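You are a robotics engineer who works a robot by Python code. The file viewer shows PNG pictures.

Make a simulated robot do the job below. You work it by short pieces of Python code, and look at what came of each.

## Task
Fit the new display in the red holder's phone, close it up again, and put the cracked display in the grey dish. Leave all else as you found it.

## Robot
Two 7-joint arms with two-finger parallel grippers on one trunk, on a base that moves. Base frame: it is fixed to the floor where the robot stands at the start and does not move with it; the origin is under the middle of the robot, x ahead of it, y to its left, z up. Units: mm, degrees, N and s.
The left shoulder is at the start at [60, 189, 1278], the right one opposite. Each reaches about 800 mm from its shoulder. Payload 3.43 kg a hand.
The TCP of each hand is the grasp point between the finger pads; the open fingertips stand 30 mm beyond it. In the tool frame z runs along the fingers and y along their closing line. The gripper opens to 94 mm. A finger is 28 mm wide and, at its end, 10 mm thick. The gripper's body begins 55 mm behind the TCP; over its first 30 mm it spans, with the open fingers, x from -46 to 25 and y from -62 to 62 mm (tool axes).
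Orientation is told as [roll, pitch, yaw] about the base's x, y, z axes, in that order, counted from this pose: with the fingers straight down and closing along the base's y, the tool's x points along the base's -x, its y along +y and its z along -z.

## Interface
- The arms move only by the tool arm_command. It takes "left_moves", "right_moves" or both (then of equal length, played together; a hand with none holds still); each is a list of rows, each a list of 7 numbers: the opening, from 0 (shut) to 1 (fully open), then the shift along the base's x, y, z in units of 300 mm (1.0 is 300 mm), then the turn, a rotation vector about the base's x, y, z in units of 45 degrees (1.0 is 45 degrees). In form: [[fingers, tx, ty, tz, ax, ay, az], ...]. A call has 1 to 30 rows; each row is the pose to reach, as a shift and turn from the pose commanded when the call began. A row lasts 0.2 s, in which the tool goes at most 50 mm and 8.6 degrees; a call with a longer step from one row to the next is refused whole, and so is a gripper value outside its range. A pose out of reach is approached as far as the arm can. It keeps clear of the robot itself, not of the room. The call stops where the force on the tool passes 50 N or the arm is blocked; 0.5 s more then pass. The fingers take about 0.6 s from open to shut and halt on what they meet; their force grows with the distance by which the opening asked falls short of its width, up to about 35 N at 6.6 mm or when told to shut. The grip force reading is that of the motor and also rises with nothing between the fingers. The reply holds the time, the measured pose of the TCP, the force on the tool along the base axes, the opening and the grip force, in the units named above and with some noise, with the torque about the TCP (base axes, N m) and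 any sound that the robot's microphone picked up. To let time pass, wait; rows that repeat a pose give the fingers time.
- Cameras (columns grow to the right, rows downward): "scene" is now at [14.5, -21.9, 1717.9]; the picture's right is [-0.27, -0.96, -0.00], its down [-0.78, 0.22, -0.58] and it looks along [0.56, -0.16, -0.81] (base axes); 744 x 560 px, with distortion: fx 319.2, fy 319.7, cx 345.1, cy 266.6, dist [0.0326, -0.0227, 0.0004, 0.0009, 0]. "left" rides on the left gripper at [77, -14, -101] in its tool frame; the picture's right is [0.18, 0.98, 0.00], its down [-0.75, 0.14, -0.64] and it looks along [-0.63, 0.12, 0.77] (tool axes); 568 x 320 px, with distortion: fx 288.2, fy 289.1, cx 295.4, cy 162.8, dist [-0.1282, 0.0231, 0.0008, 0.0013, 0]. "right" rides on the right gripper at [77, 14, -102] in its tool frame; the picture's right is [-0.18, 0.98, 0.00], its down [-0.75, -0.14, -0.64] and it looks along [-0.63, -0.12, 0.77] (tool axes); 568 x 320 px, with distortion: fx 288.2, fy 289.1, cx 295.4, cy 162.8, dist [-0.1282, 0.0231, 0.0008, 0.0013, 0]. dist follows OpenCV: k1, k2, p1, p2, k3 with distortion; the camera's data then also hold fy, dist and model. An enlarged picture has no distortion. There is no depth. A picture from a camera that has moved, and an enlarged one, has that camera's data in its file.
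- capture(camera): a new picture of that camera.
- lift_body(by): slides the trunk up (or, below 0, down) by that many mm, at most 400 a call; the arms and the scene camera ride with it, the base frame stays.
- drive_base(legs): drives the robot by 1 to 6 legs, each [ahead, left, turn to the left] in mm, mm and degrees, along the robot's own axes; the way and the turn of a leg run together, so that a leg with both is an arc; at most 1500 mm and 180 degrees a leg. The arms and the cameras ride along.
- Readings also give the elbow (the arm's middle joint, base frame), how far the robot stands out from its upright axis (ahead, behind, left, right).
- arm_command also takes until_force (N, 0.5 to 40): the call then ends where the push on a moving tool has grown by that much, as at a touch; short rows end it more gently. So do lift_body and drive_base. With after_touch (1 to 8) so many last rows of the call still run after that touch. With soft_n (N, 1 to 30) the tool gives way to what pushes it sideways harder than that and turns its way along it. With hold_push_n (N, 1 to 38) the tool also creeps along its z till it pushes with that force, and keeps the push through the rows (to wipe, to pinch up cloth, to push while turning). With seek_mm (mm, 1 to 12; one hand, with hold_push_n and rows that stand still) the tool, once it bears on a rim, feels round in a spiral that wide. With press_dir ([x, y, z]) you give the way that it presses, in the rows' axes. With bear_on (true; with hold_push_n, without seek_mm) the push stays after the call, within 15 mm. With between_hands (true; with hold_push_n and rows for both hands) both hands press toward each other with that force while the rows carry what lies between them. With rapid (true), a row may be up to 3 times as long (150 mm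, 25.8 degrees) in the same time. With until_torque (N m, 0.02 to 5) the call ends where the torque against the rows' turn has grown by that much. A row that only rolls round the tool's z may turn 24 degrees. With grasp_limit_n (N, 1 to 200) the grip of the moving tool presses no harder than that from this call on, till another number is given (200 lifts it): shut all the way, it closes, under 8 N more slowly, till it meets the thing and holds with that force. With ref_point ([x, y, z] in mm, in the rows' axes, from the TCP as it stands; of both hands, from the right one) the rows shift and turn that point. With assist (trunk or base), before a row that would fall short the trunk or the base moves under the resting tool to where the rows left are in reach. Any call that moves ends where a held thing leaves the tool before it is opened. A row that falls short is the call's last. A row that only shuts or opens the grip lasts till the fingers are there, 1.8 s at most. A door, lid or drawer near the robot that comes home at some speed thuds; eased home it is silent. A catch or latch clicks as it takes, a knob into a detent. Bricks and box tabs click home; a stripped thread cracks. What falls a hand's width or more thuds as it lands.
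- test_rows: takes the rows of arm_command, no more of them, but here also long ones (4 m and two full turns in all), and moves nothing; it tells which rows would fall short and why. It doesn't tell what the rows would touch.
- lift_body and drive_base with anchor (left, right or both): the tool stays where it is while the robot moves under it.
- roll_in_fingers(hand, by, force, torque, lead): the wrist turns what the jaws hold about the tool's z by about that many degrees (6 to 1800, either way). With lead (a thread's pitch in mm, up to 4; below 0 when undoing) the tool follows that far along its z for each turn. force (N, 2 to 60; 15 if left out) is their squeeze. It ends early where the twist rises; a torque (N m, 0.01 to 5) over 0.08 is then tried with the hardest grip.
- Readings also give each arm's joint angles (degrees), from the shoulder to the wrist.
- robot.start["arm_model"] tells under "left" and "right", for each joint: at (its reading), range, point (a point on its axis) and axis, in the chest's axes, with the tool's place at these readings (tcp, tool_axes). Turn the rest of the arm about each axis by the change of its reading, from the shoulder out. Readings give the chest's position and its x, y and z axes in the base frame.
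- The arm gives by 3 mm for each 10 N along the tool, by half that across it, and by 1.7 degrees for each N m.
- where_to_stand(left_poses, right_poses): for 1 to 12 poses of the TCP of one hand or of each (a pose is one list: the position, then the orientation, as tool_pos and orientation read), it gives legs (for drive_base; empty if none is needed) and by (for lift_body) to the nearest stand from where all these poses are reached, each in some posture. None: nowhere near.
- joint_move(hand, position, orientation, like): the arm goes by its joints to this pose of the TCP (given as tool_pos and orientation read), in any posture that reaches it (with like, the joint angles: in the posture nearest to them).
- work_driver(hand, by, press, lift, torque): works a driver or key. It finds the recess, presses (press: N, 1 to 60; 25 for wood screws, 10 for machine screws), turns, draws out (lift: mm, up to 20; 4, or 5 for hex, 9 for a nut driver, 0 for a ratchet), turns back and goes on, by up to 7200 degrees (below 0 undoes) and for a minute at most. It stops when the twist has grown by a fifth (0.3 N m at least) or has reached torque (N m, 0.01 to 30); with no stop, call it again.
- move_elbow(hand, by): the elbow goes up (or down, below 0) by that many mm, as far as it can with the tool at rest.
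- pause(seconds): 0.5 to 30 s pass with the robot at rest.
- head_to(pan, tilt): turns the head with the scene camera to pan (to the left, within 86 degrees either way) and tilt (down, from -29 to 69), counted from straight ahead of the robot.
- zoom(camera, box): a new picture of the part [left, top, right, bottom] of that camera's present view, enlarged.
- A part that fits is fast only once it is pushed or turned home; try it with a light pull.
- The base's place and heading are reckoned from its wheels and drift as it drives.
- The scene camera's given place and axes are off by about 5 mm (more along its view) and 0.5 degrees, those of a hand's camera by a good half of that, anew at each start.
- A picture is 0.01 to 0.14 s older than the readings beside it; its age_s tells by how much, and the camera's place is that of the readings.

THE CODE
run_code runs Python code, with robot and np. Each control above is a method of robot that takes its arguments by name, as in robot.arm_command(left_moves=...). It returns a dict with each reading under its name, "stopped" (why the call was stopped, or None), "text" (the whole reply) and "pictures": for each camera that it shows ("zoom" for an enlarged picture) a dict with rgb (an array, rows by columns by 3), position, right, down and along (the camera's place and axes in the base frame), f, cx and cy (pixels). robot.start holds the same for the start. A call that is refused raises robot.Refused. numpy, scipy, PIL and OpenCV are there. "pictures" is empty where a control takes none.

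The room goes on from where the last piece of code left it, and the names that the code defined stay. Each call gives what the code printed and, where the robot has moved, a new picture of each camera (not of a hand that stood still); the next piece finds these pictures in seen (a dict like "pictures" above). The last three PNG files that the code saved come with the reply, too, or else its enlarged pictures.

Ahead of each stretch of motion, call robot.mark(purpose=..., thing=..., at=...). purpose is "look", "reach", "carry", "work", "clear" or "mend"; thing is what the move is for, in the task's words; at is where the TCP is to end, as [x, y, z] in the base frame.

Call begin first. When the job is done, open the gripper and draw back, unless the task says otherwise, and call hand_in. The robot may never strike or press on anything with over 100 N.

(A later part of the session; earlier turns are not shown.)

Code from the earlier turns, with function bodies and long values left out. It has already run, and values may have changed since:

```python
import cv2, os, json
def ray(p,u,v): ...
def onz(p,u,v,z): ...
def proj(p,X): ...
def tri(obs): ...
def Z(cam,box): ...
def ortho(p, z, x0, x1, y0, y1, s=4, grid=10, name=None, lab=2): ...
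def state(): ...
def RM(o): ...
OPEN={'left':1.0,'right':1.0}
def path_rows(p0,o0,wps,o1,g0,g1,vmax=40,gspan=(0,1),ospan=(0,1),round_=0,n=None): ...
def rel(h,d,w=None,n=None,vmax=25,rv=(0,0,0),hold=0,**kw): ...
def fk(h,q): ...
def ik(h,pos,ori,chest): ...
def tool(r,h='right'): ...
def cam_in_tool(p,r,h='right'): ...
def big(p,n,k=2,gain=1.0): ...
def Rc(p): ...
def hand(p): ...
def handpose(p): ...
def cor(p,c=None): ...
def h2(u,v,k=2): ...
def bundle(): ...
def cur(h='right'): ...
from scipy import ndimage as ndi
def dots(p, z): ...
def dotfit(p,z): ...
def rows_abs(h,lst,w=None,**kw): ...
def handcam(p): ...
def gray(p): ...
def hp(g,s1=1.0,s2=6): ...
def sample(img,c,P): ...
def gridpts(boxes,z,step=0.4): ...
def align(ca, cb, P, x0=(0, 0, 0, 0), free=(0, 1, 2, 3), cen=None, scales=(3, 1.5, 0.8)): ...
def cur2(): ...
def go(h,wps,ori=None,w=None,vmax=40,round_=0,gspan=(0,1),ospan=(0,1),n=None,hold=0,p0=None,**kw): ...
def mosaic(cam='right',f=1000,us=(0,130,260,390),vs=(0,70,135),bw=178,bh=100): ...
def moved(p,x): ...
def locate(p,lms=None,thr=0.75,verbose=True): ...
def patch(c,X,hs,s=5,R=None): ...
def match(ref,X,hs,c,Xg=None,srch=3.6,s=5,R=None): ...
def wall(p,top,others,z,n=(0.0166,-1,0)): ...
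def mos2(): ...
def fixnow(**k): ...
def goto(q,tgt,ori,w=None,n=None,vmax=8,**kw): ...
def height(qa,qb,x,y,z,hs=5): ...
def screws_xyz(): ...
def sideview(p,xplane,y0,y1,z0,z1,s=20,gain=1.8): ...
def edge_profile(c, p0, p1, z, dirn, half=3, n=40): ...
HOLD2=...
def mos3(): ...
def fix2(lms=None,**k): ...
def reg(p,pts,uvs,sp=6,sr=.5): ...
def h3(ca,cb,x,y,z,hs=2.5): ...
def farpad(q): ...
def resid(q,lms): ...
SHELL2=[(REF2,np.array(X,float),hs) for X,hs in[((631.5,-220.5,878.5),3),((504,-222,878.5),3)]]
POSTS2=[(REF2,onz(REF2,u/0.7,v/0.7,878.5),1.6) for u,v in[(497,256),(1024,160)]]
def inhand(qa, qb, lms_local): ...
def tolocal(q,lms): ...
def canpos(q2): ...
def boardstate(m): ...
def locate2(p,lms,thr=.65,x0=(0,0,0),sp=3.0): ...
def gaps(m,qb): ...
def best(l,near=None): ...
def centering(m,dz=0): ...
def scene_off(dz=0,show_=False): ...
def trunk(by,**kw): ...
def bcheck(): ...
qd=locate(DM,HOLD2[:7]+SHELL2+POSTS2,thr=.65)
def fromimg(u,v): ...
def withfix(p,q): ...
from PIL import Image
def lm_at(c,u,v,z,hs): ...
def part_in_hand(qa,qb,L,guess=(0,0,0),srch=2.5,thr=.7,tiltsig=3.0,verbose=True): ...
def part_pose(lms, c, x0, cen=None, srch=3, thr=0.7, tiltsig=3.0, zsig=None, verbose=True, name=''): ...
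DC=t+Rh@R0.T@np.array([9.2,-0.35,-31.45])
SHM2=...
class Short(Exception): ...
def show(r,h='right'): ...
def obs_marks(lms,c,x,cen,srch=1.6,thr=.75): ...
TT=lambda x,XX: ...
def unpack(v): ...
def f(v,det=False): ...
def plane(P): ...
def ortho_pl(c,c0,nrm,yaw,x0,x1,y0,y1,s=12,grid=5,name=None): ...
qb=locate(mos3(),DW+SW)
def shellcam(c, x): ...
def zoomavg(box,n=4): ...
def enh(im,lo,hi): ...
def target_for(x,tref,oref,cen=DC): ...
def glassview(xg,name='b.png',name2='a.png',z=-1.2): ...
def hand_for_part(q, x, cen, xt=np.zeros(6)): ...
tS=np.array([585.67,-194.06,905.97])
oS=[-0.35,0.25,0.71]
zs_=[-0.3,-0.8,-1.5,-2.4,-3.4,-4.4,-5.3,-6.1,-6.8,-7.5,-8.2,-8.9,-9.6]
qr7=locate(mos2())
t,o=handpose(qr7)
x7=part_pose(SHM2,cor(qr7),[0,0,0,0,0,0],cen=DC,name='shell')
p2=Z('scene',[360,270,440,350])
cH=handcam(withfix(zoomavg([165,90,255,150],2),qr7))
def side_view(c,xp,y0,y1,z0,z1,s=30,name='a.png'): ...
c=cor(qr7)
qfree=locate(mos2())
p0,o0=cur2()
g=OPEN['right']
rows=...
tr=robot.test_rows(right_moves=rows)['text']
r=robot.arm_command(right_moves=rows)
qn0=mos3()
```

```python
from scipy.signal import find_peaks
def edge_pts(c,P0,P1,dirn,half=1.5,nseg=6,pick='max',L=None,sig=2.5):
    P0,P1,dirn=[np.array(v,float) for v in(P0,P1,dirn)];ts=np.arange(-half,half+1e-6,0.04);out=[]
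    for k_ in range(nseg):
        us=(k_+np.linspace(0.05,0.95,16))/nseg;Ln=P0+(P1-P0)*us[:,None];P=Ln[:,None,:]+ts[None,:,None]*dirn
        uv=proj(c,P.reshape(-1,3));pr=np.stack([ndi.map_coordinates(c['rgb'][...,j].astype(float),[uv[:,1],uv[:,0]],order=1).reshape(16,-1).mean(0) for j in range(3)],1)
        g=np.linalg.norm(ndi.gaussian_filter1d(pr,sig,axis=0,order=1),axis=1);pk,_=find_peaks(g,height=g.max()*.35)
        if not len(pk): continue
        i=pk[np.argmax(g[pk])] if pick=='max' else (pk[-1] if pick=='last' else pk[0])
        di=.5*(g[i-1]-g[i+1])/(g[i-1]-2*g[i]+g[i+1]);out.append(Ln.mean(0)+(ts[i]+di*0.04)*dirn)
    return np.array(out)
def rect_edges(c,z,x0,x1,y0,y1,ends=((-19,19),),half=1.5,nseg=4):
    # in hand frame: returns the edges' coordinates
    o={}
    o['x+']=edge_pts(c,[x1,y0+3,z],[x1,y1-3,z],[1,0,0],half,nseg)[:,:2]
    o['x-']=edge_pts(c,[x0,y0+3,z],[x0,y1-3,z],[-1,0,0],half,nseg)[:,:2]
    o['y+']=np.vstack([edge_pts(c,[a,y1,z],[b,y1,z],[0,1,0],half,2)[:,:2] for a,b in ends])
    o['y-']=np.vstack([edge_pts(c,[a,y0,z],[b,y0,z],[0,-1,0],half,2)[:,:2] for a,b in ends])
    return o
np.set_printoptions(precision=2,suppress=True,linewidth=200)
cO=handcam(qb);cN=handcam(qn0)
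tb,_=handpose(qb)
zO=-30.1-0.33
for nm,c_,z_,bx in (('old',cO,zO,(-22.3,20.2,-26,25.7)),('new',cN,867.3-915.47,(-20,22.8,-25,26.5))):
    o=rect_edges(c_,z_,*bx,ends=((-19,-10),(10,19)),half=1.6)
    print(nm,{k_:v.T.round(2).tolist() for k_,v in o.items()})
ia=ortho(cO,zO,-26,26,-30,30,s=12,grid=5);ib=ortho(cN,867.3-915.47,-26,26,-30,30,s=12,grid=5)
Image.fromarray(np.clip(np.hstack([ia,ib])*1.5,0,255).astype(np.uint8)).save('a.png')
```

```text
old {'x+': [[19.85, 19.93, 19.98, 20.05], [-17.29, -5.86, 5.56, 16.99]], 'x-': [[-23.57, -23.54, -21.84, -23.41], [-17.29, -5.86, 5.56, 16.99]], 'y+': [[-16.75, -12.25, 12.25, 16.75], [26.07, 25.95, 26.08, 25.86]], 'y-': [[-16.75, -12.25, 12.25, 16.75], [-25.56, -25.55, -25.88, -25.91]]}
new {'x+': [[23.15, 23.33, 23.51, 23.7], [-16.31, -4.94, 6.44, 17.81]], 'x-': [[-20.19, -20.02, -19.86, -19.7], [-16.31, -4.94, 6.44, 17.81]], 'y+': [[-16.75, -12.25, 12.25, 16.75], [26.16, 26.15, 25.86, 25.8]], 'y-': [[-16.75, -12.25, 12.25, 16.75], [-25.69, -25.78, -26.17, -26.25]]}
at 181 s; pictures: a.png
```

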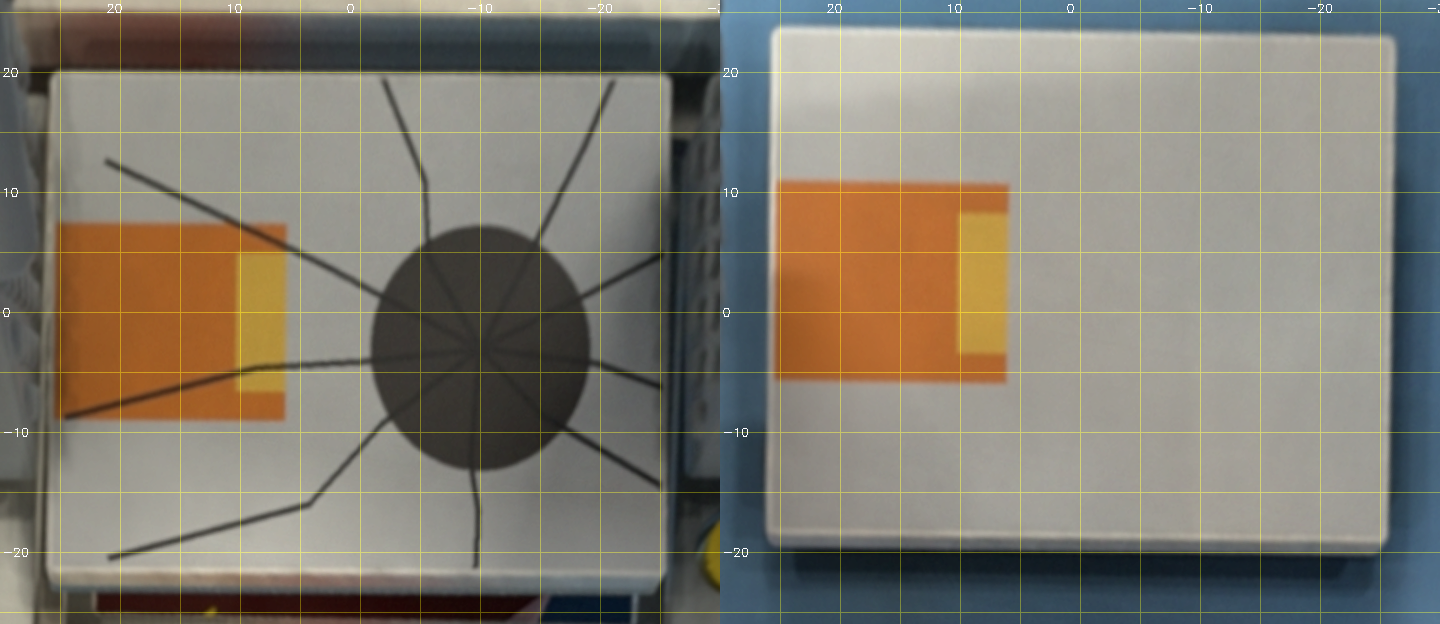

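```python
t,o=handpose(qn0);tN=t+RM(o).apply([2.17,0.34,-17.65]);oN=[0,0,90.85];print(tN)
r=goto(qn0,tN,oN,n=5)
qn1=mos3();cN=handcam(qn1)
def disp_in_hand(cN,z=-30.1,xc=0,yc=-0.3,name='a.png'):
    xp=edge_pts(cN,[xc+20.9,yc-22,z],[xc+20.9,yc+22,z],[1,0,0],1.8,4)
    xm=edge_pts(cN,[xc-22.2,yc-22,z],[xc-22.2,yc+22,z],[-1,0,0],1.6,4,pick='last')
    yp=np.vstack([edge_pts(cN,[xc+a,yc+25.9,z],[xc+b,yc+25.9,z],[0,1,0],1.2,2) for a,b in((-19,-14.5),(12,19))])
    ym=np.vstack([edge_pts(cN,[xc+a,yc-25.9,z],[xc+b,yc-25.9,z],[0,-1,0],1.2,2) for a,b in((-19,-14.5),(12,19))])
    print('x+',xp[:,0],'x-',xm[:,0],'y+',yp[:,1],'y-',ym[:,1],'len',(yp[:,1]-ym[:,1]).round(2),'mid y',((yp[:,1]+ym[:,1])/2).round(2))
    if name:
        c3=dict(cN);c3['rgb']=np.clip(cN['rgb']*1.4,0,255).astype(np.uint8);ortho(c3,z,-32,28,-45,45,s=14,grid=5,name=name)
disp_in_hand(cN)
```

```text
[619.74 -72.72 897.81]
t 182.2 stop None pos [620.6, -75.9, 899.2] ori [0.0, -0.3, 90.6] F [-0.1, -0.1, 0.1] T [0.02, -0.02, 0.03] w 55.9 gf 0.2
   j [-12.0, 33.4, 5.6, 118.4, 0.6, 22.5, -79.0]
  cam-pose [618.99 -73.52 897.87] [ 0.04 -0.35 90.68]
x+ [21.54 21.5  21.47 21.44] x- [-21.65 -21.7  -21.75 -21.8 ] y+ [25.41 25.42 25.57 25.59] y- [-26.4  -26.38 -26.23 -26.25] len [51.81 51.8  51.79 51.84] mid y [-0.49 -0.48 -0.33 -0.33]
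at 182 s; pictures: scene, right, a.png
```

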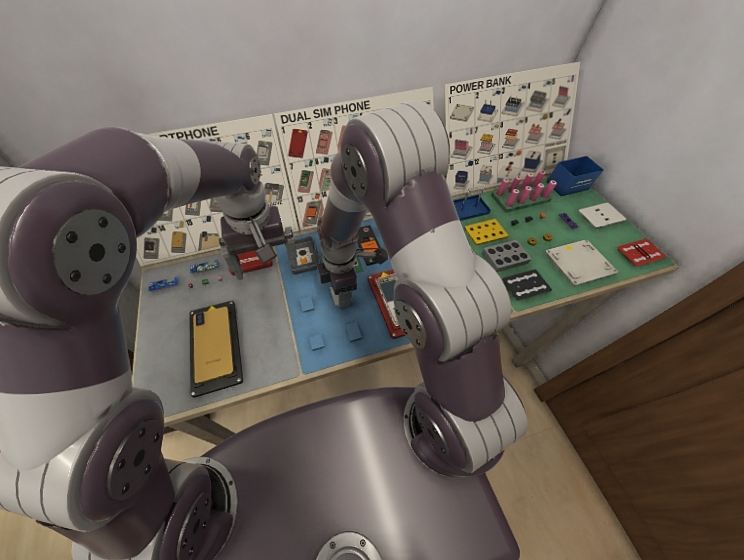

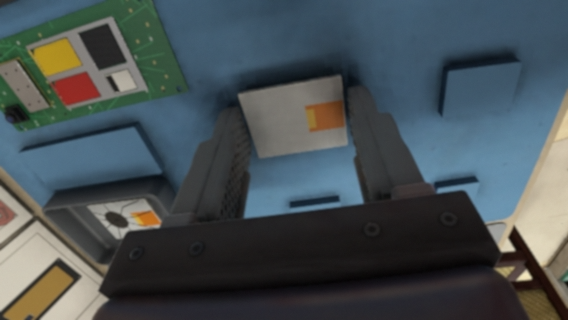

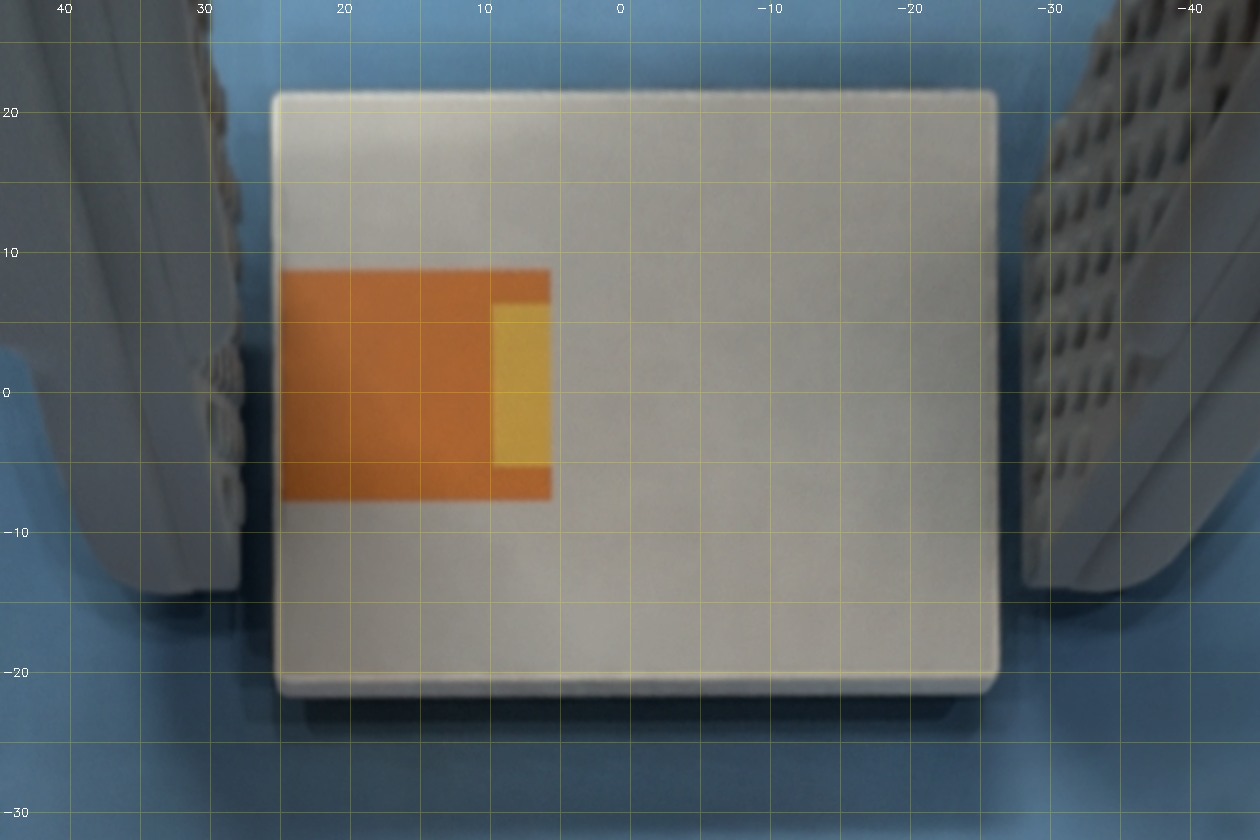

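```python
rows=[[w/94,0,0,0,0,0,0] for w in (52.8,49.4,49.4,49.4)]
r=robot.arm_command(right_moves=rows);OPEN['right']=49.4/94;show(r)
qn2=mos3();disp_in_hand(handcam(qn2),name=None)
assert 50.5<r['right_grip_width']<53 and r['right_gripper_force']>3
robot.mark(purpose='carry',thing='new display',at=[593.4,-194.8,906.6])
p0,o0=cur2();g=OPEN['right']
rows=path_rows(p0,o0,[[p0[0],p0[1],919],[595.5,-184,920],[593.6,-194.8,914.5]],[0,0,90.9],g,g,30,(0,1),(0.2,1.0),10,15)
tr=robot.test_rows(right_moves=rows)['text'];print(tr);assert 'every row' in tr
print(np.round(np.array(rows)[:,1:4]*300+p0,0).tolist())
r=robot.arm_command(right_moves=rows);show(r)
m=mos3();qn3=locate(m,HOLD2+SHELL2);disp_in_hand(handcam(qn3));big(qn3,'b.png',0.8,1.2)
p=Z('right',[215,40,375,165]); big(p,'c.png',2.5,1.3)
```

```text
t 183.2 stop None pos [620.3, -75.7, 899.6] ori [-0.1, -0.2, 90.6] F [0.3, -0.4, -0.2] T [0.0, 0.02, 0.01] w 51.5 gf 9.7
   j [-12.1, 33.2, 5.6, 118.6, 0.4, 22.4, -78.8]
x+ [21.5  21.61 21.73 21.85] x- [-21.72 -21.67 -21.63 -21.6 ] y+ [25.6  25.63 25.61 25.77] y- [-26.25 -26.26 -26.09 -26.09] len [51.86 51.89 51.7  51.86] mid y [-0.33 -0.31 -0.24 -0.16]
every row is in reach
[[620.0, -74.0, 901.0], [620.0, -74.0, 906.0], [619.0, -75.0, 913.0], [618.0, -82.0, 919.0], [615.0, -93.0, 919.0], [613.0, -106.0, 919.0], [609.0, -120.0, 919.0], [606.0, -134.0, 920.0], [603.0, -148.0, 920.0], [600.0, -161.0, 920.0], [598.0, -173.0, 920.0], [596.0, -183.0, 919.0], [595.0, -189.0, 917.0], [594.0, -193.0, 915.0], [594.0, -195.0, 914.0]]
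t 186.6 stop None pos [593.7, -194.5, 914.3] ori [-0.1, -0.2, 90.7] F [0.3, -0.7, -0.2] T [-0.01, -0.03, -0.02] w 51.5 gf 9.4
   j [8.5, 26.8, 7.7, 124.6, 0.7, 20.8, -99.6]
fix [ 594.35 -194.47  912.59] [-0.19 -0.26 90.59] corr [ 1.57 -0.52 -1.01 -0.01 -0.1  -0.06] marks [0, 2, 3, 4, 5, 6, 7, 8, 9, 11, 12] rms mm 0.20
x+ [21.49 21.62 21.72 21.86] x- [-21.69 -21.65 -21.61 -21.57] y+ [26.38 26.39 25.59 25.82] y- [-26.22 -26.24 -26.15 -26.12] len [52.6  52.63 51.74 51.94] mid y [ 0.08  0.07 -0.28 -0.15]
at 187 s; pictures: scene, right, a.png, b.png, c.png
```

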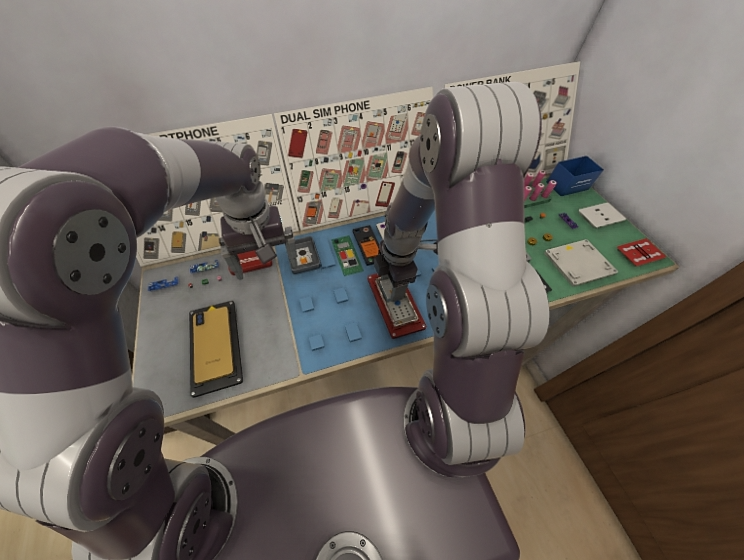

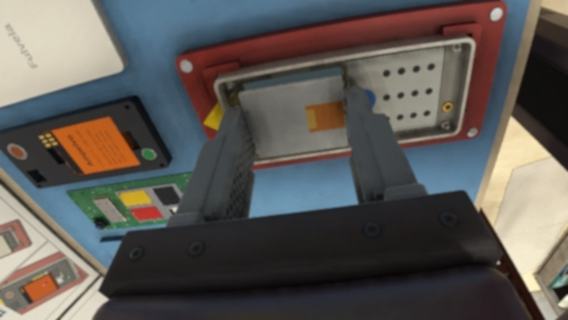

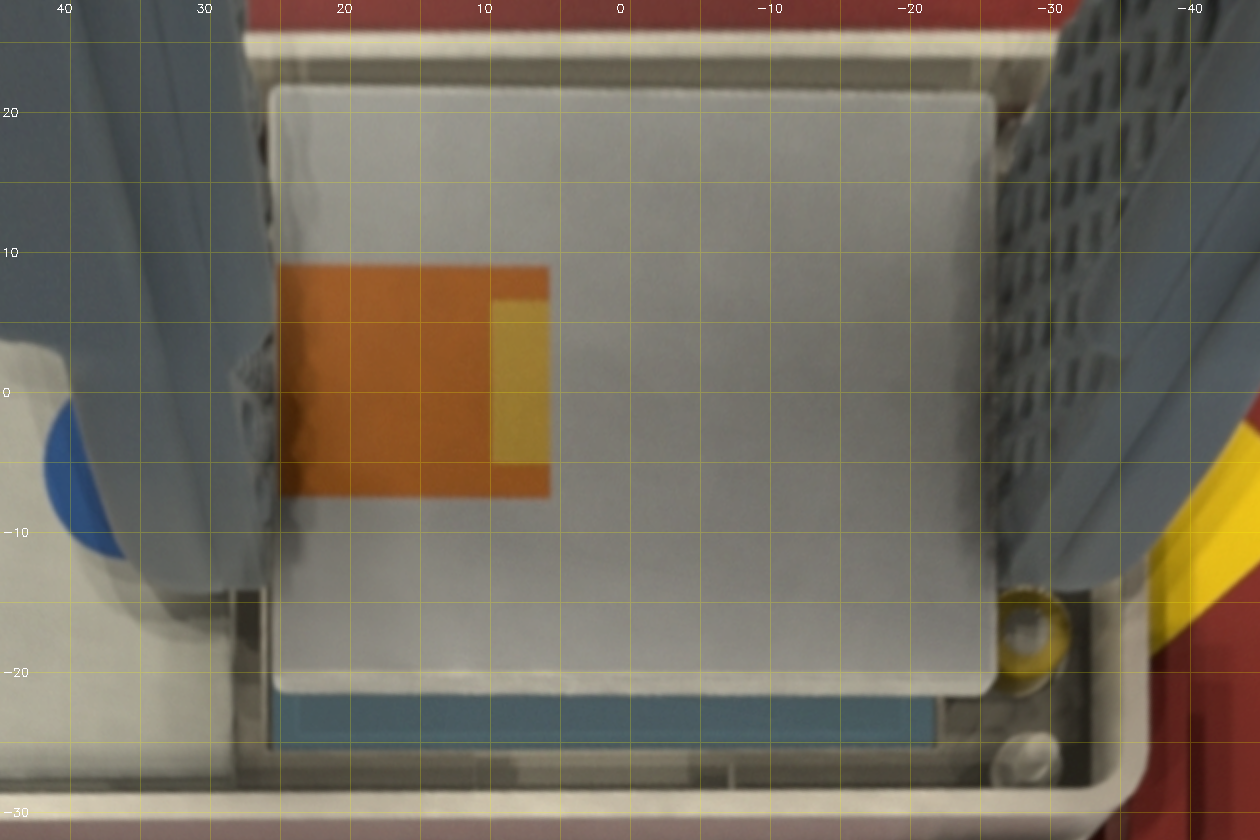

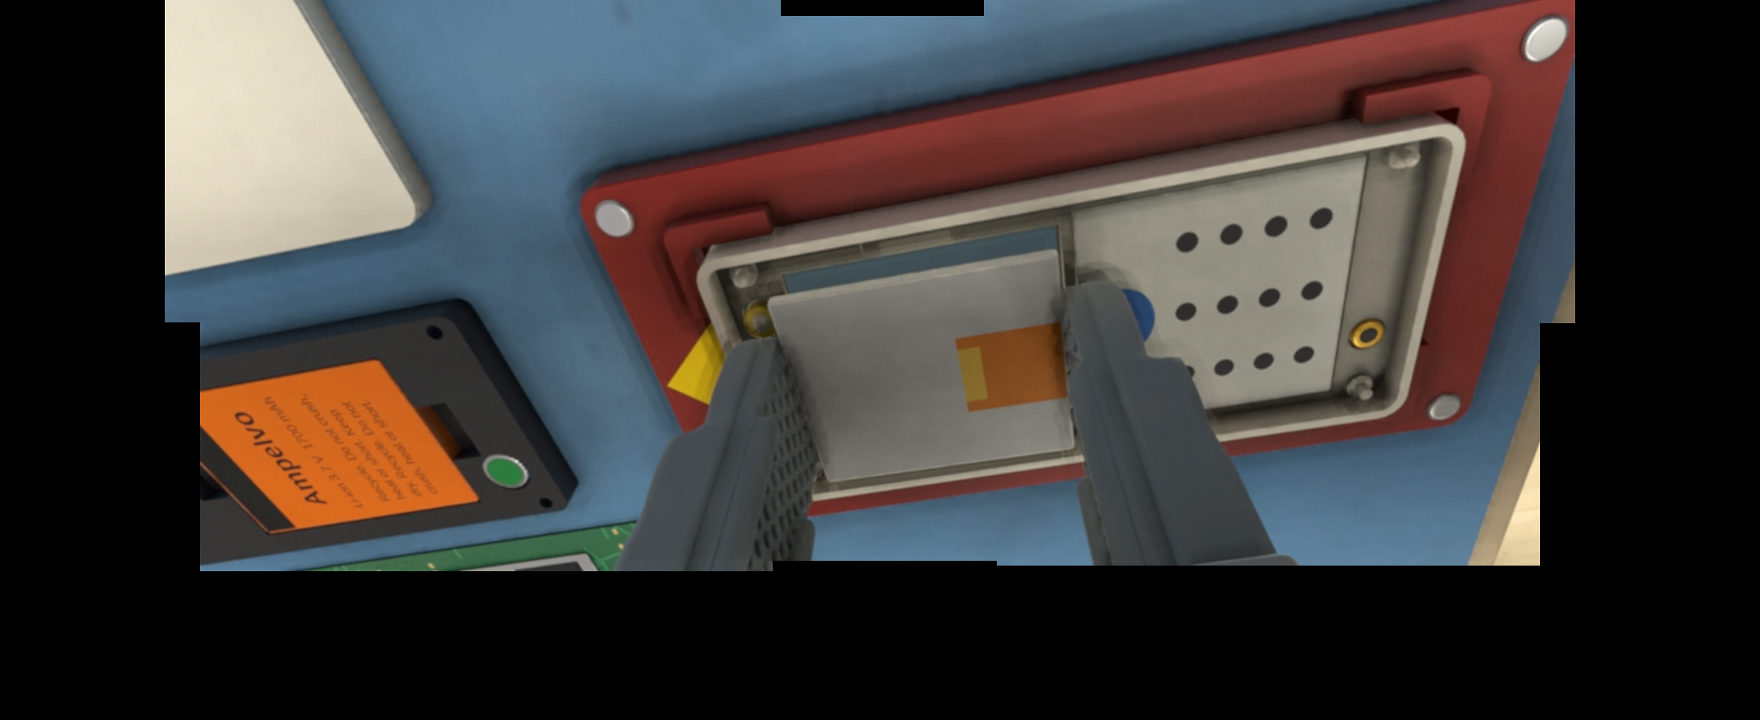

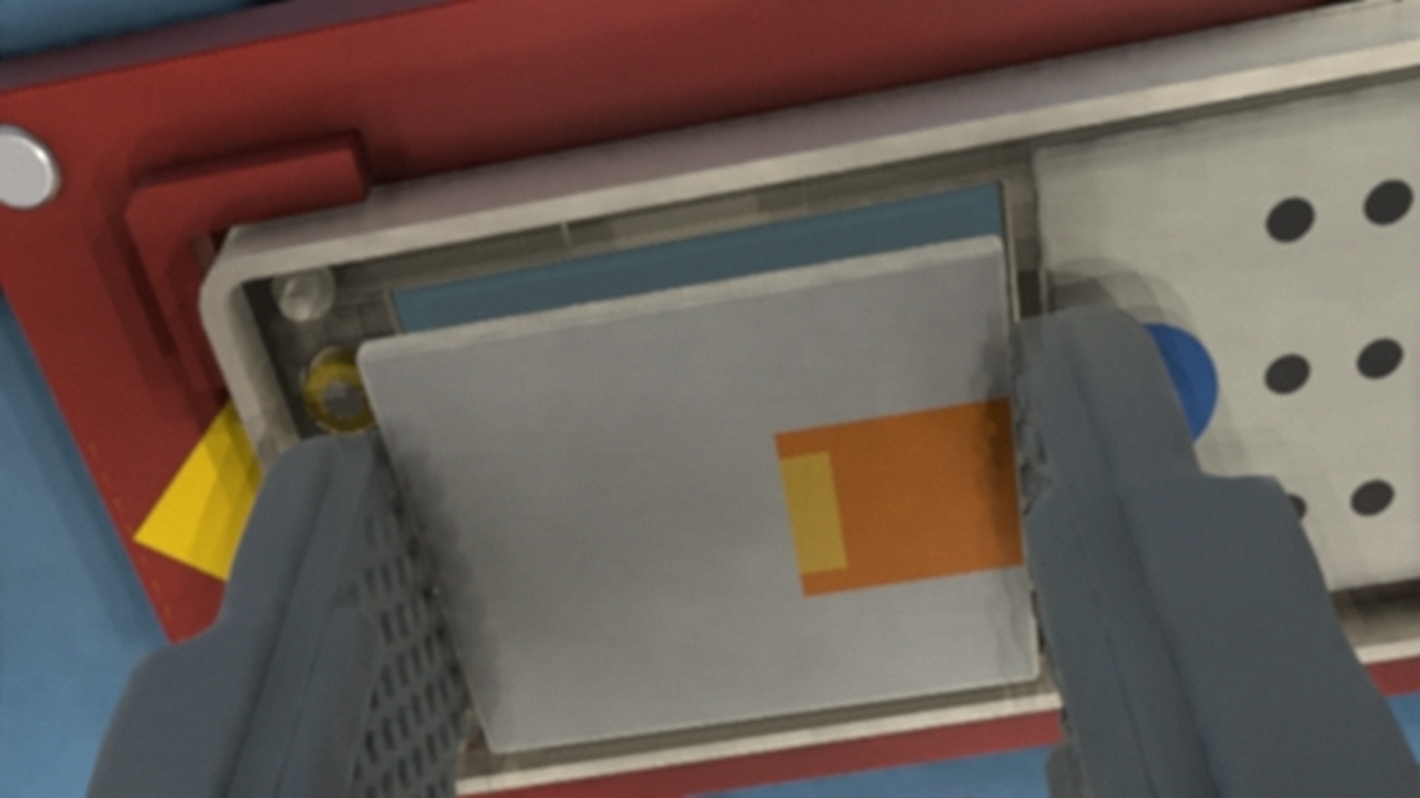

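```python
print([(i,np.round(X,1).tolist(),hs) for i,(ref,X,hs) in enumerate(HOLD2+SHELL2)])
print([(i,np.round(X,1).tolist(),hs) for i,(ref,X,hs) in enumerate(POSTS2)])
def resid_(q,lms):
    c=cor(q)
    for i,(ref,X,hs) in enumerate(lms):
        uv,s=match(ref,X,hs,c,srch=2)
        if uv is not None: print(i,np.round(X,1),'d',(np.array(onz(c,uv[0],uv[1],X[2]))-X)[:2],round(float(s),2))
resid_(qn3,HOLD2+SHELL2+POSTS2)
qn3h=locate(m,HOLD2[:7]);resid_(qn3h,HOLD2[:7]+SHELL2+POSTS2)
pz=withfix(zoomavg([235,55,365,115],3),qn3h);c_=cor(pz);c_['rgb']=np.clip(c_['rgb']*1.6,0,255).astype(np.uint8)
ortho(c_,873.0,560,630,-225,-200,s=16,grid=5,lab=1,name='a.png')
c_=dict(cor(qd));c_['rgb']=np.clip(c_['rgb']*1.5,0,255).astype(np.uint8);ortho(c_,874.2,560,630,-225,-165,s=16,grid=5,lab=1,name='b.png');
```

```text
[(0, [646.7, -229.5, 869.5], 5), (1, [488.9, -231.7, 869.5], 5), (2, [649.9, -193.4, 868.7], 4), (3, [500.2, -227.3, 872.7], 5), (4, [635.9, -226.3, 872.7], 4), (5, [619.1, -226.2, 872.7], 4), (6, [517.0, -228.7, 872.7], 4), (7, [698.1, -176.5, 867.0], 7), (8, [693.5, -213.1, 867.0], 4), (9, [686.6, -234.6, 864.5], 6), (10, [745.4, -193.9, 867.0], 8), (11, [631.5, -220.5, 878.5], 3), (12, [504.0, -222.0, 878.5], 3)]
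[(0, [625.2, -217.9, 878.5], 1.6), (1, [510.5, -220.0, 878.5], 1.6)]
0 [ 646.7 -229.5  869.5] d [ 0.03 -0.02] 0.97
2 [ 649.9 -193.4  868.7] d [-0.08  0.02] 0.98
3 [ 500.2 -227.3  872.7] d [-0.27 -0.05] 0.91
4 [ 635.9 -226.3  872.7] d [-0.15 -0.01] 0.85
5 [ 619.1 -226.2  872.7] d [0.24 0.14] 0.9
6 [ 517.  -228.7  872.7] d [ 0.34 -0.07] 0.88
7 [ 698.1 -176.5  867. ] d [0.02 0.04] 0.98
8 [ 693.5 -213.1  867. ] d [0.04 0.04] 0.98
9 [ 686.6 -234.6  864.5] d [-0.02 -0.  ] 0.94
11 [ 631.5 -220.5  878.5] d [-0.06 -0.14] 0.9
12 [ 504.  -222.   878.5] d [-0.18  0.38] 0.83
13 [ 625.2 -217.9  878.5] d [0.24 0.  ] 0.84
14 [ 510.5 -220.   878.5] d [0.38 0.  ] 0.87
fix [ 594.33 -194.5   912.65] [-0.19 -0.29 90.56] corr [ 1.55 -0.55 -0.95  0.01 -0.1  -0.08] marks [0, 2, 3, 4, 5, 6] rms mm 0.23
0 [ 646.7 -229.5  869.5] d [ 0.02 -0.04] 0.97
2 [ 649.9 -193.4  868.7] d [-0.07  0.02] 0.98
3 [ 500.2 -227.3  872.7] d [-0.31  0.03] 0.91
4 [ 635.9 -226.3  872.7] d [-0.15 -0.03] 0.85
5 [ 619.1 -226.2  872.7] d [0.22 0.13] 0.9
6 [ 517.  -228.7  872.7] d [ 0.27 -0.03] 0.88
7 [ 631.5 -220.5  878.5] d [-0.06 -0.15] 0.9
8 [ 504.  -222.   878.5] d [-0.22  0.36] 0.83
9 [ 625.2 -217.9  878.5] d [ 0.23 -0.  ] 0.84
10 [ 510.5 -220.   878.5] d [0.31 0.05] 0.86
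at 187 s; pictures: a.png, b.png
```

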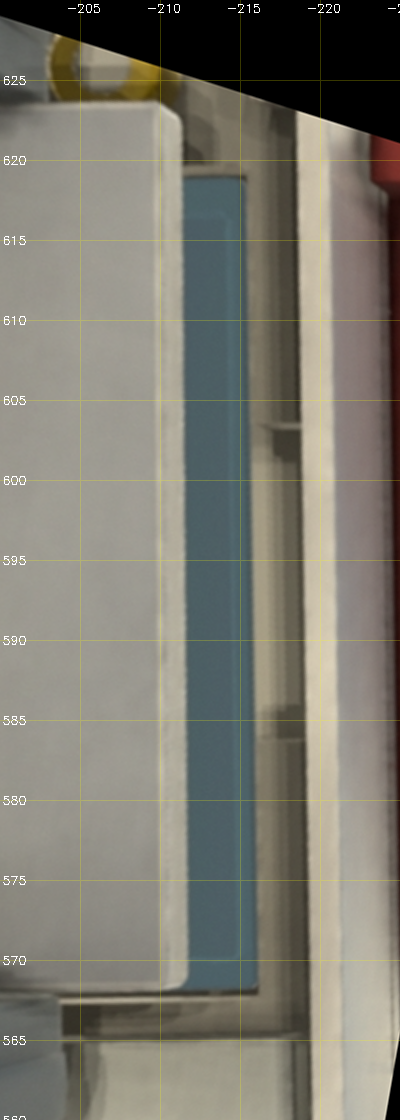

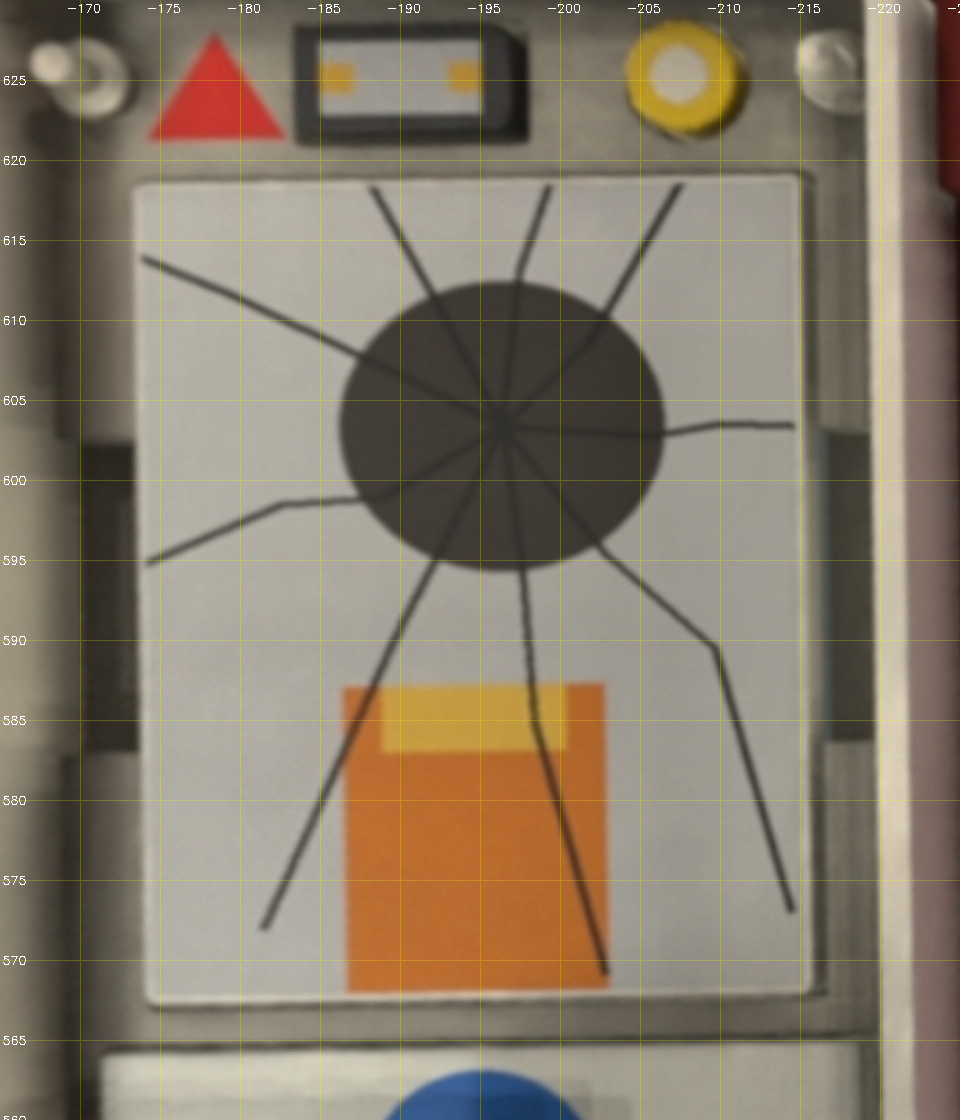

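```python
tP=np.array([593.25,-195.0,908.2]);oP=[0,0,90.37]
r=goto(qn3h,tP,oP,n=4,until_force=3)
m=mos3();qn4=locate(m,HOLD2[:10]);print('err',handpose(qn4)[0]-tP,handpose(qn4)[1]-oP)
def pocket_check(q,zdeck=872.4,names=('a.png','b.png')):
    for bx,nm in (([232,68,287,112],names[0]),([305,55,360,99],names[1])):
        p=zoomavg(bx,3);p['rgb']=np.clip(p['rgb']*1.7,0,255).astype(np.uint8);big(p,nm,2,1)
    pz=withfix(zoomavg([232,55,362,115],3),q);c_=handcam(pz);zl=zdeck-handpose(q)[0][2]
    c_['rgb']=np.clip(c_['rgb']*1.6,0,255).astype(np.uint8);ortho(c_,zl,-32,-12,-36,36,s=20,grid=2,lab=1,name='c.png');print('deck in hand',zl)
    return c_,zl
c_,zl=pocket_check(qn4)
```

```text
t 187.8 stop None pos [593.5, -194.6, 908.5] ori [0.1, 0.2, 90.6] F [0.7, -0.2, -0.4] T [-0.04, -0.01, 0.01] w 51.5 gf 9.9
   j [8.3, 27.3, 8.1, 124.5, -0.7, 20.1, -98.1]
  cam-pose [ 592.83 -194.16  909.34] [ 0.17  0.16 90.57]
fix [ 593.42 -195.17  907.78] [ 0.05  0.16 90.55] corr [ 0.59 -1.01 -1.56  0.   -0.12 -0.02] marks [0, 2, 3, 4, 5, 6, 7, 8, 9] rms mm 0.18
err [ 0.17 -0.17 -0.42] [0.05 0.16 0.18]
deck in hand -35.380165332431375
at 188 s; pictures: scene, right, a.png, b.png, c.png
```

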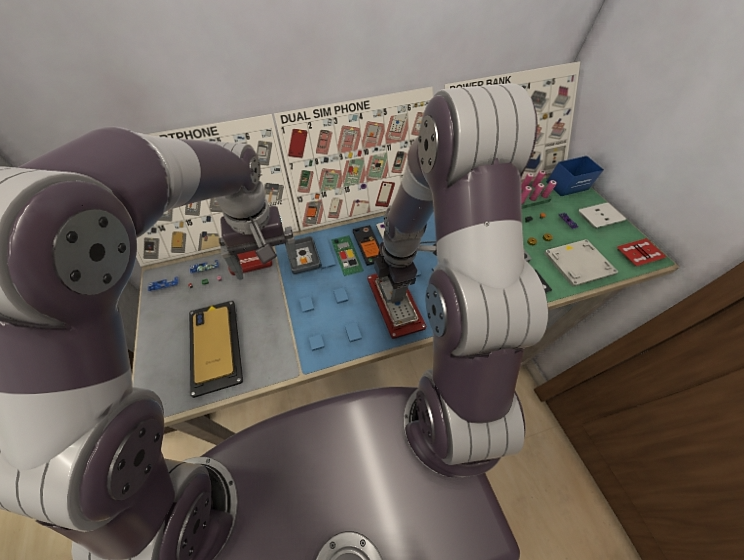

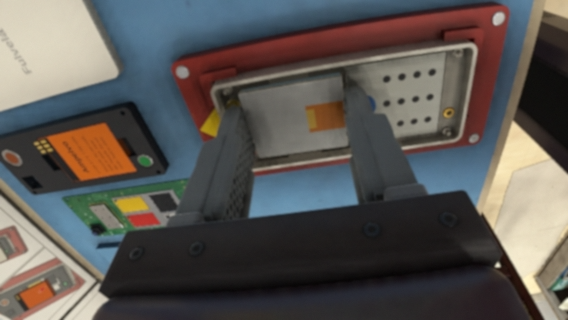

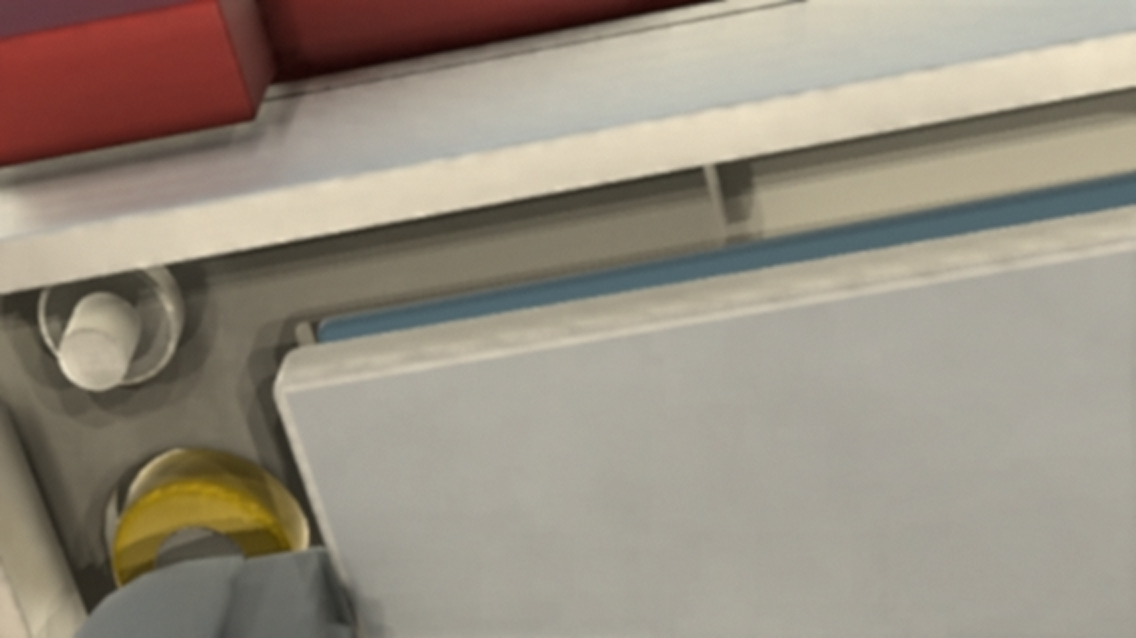

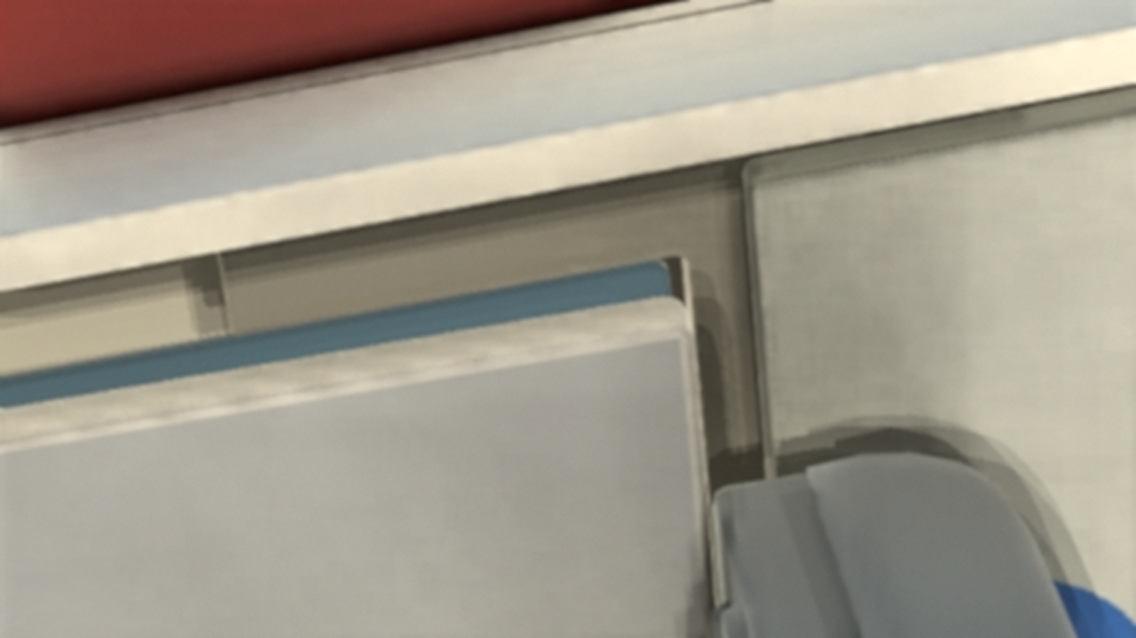

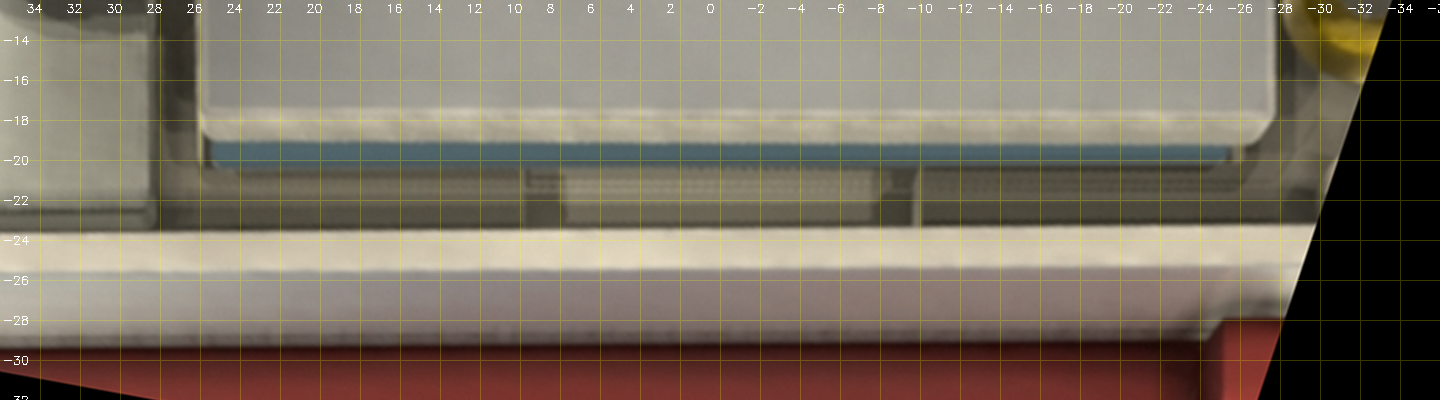

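```python
r=rows_abs('right',[[0,0.25*min(1,(i+1)/2),-0.45*(i+1)] for i in range(9)],until_force=2)
m=mos3();qn5=locate(m,HOLD2[:10]);print('err',handpose(qn5)[0]-tP,handpose(qn5)[1]-oP)
disp_in_hand(handcam(qn5),name=None)
c_,zl=pocket_check(qn5,871.4)
```

```text
t 189.8 stop stopped in row 8 (right hand): the force on the tool changed by as much as was asked; the commanded pose now lies on the row's line, as far along as the tool got pos [592.6, -195.9, 907.2] ori [0.1, 0.2, 90.6] F [-0.8, 0.4, 0.3] T [0.0, -0.02, 0.01] w 51.5 gf 10.0
   > stopped in row 8 (right hand): the force on the tool changed by as much as was asked; the commanded pose now lies on the row's line, as far along as the tool got
   j [8.3, 27.5, 8.2, 124.4, -0.7, 19.8, -98.1]
  cam-pose [ 592.85 -193.68  906.5 ] [ 0.06  0.14 90.7 ]
fix [ 593.31 -195.08  906.04] [-0.01  0.15 90.54] corr [ 0.46 -1.4  -0.46 -0.01 -0.07 -0.16] marks [0, 2, 3, 4, 5, 6, 7, 8, 9] rms mm 0.23
err [ 0.06 -0.08 -2.16] [-0.01  0.15  0.17]
x+ [21.51 21.66 21.76 21.89] x- [-21.74 -21.64 -21.62 -22.21] y+ [25.67 25.73 25.59 25.85] y- [-26.24 -26.24 -26.14 -26.14] len [51.91 51.97 51.73 51.98] mid y [-0.28 -0.25 -0.28 -0.15]
deck in hand -34.642147122724964
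at 190 s; pictures: scene, a.png, b.png, c.png
```

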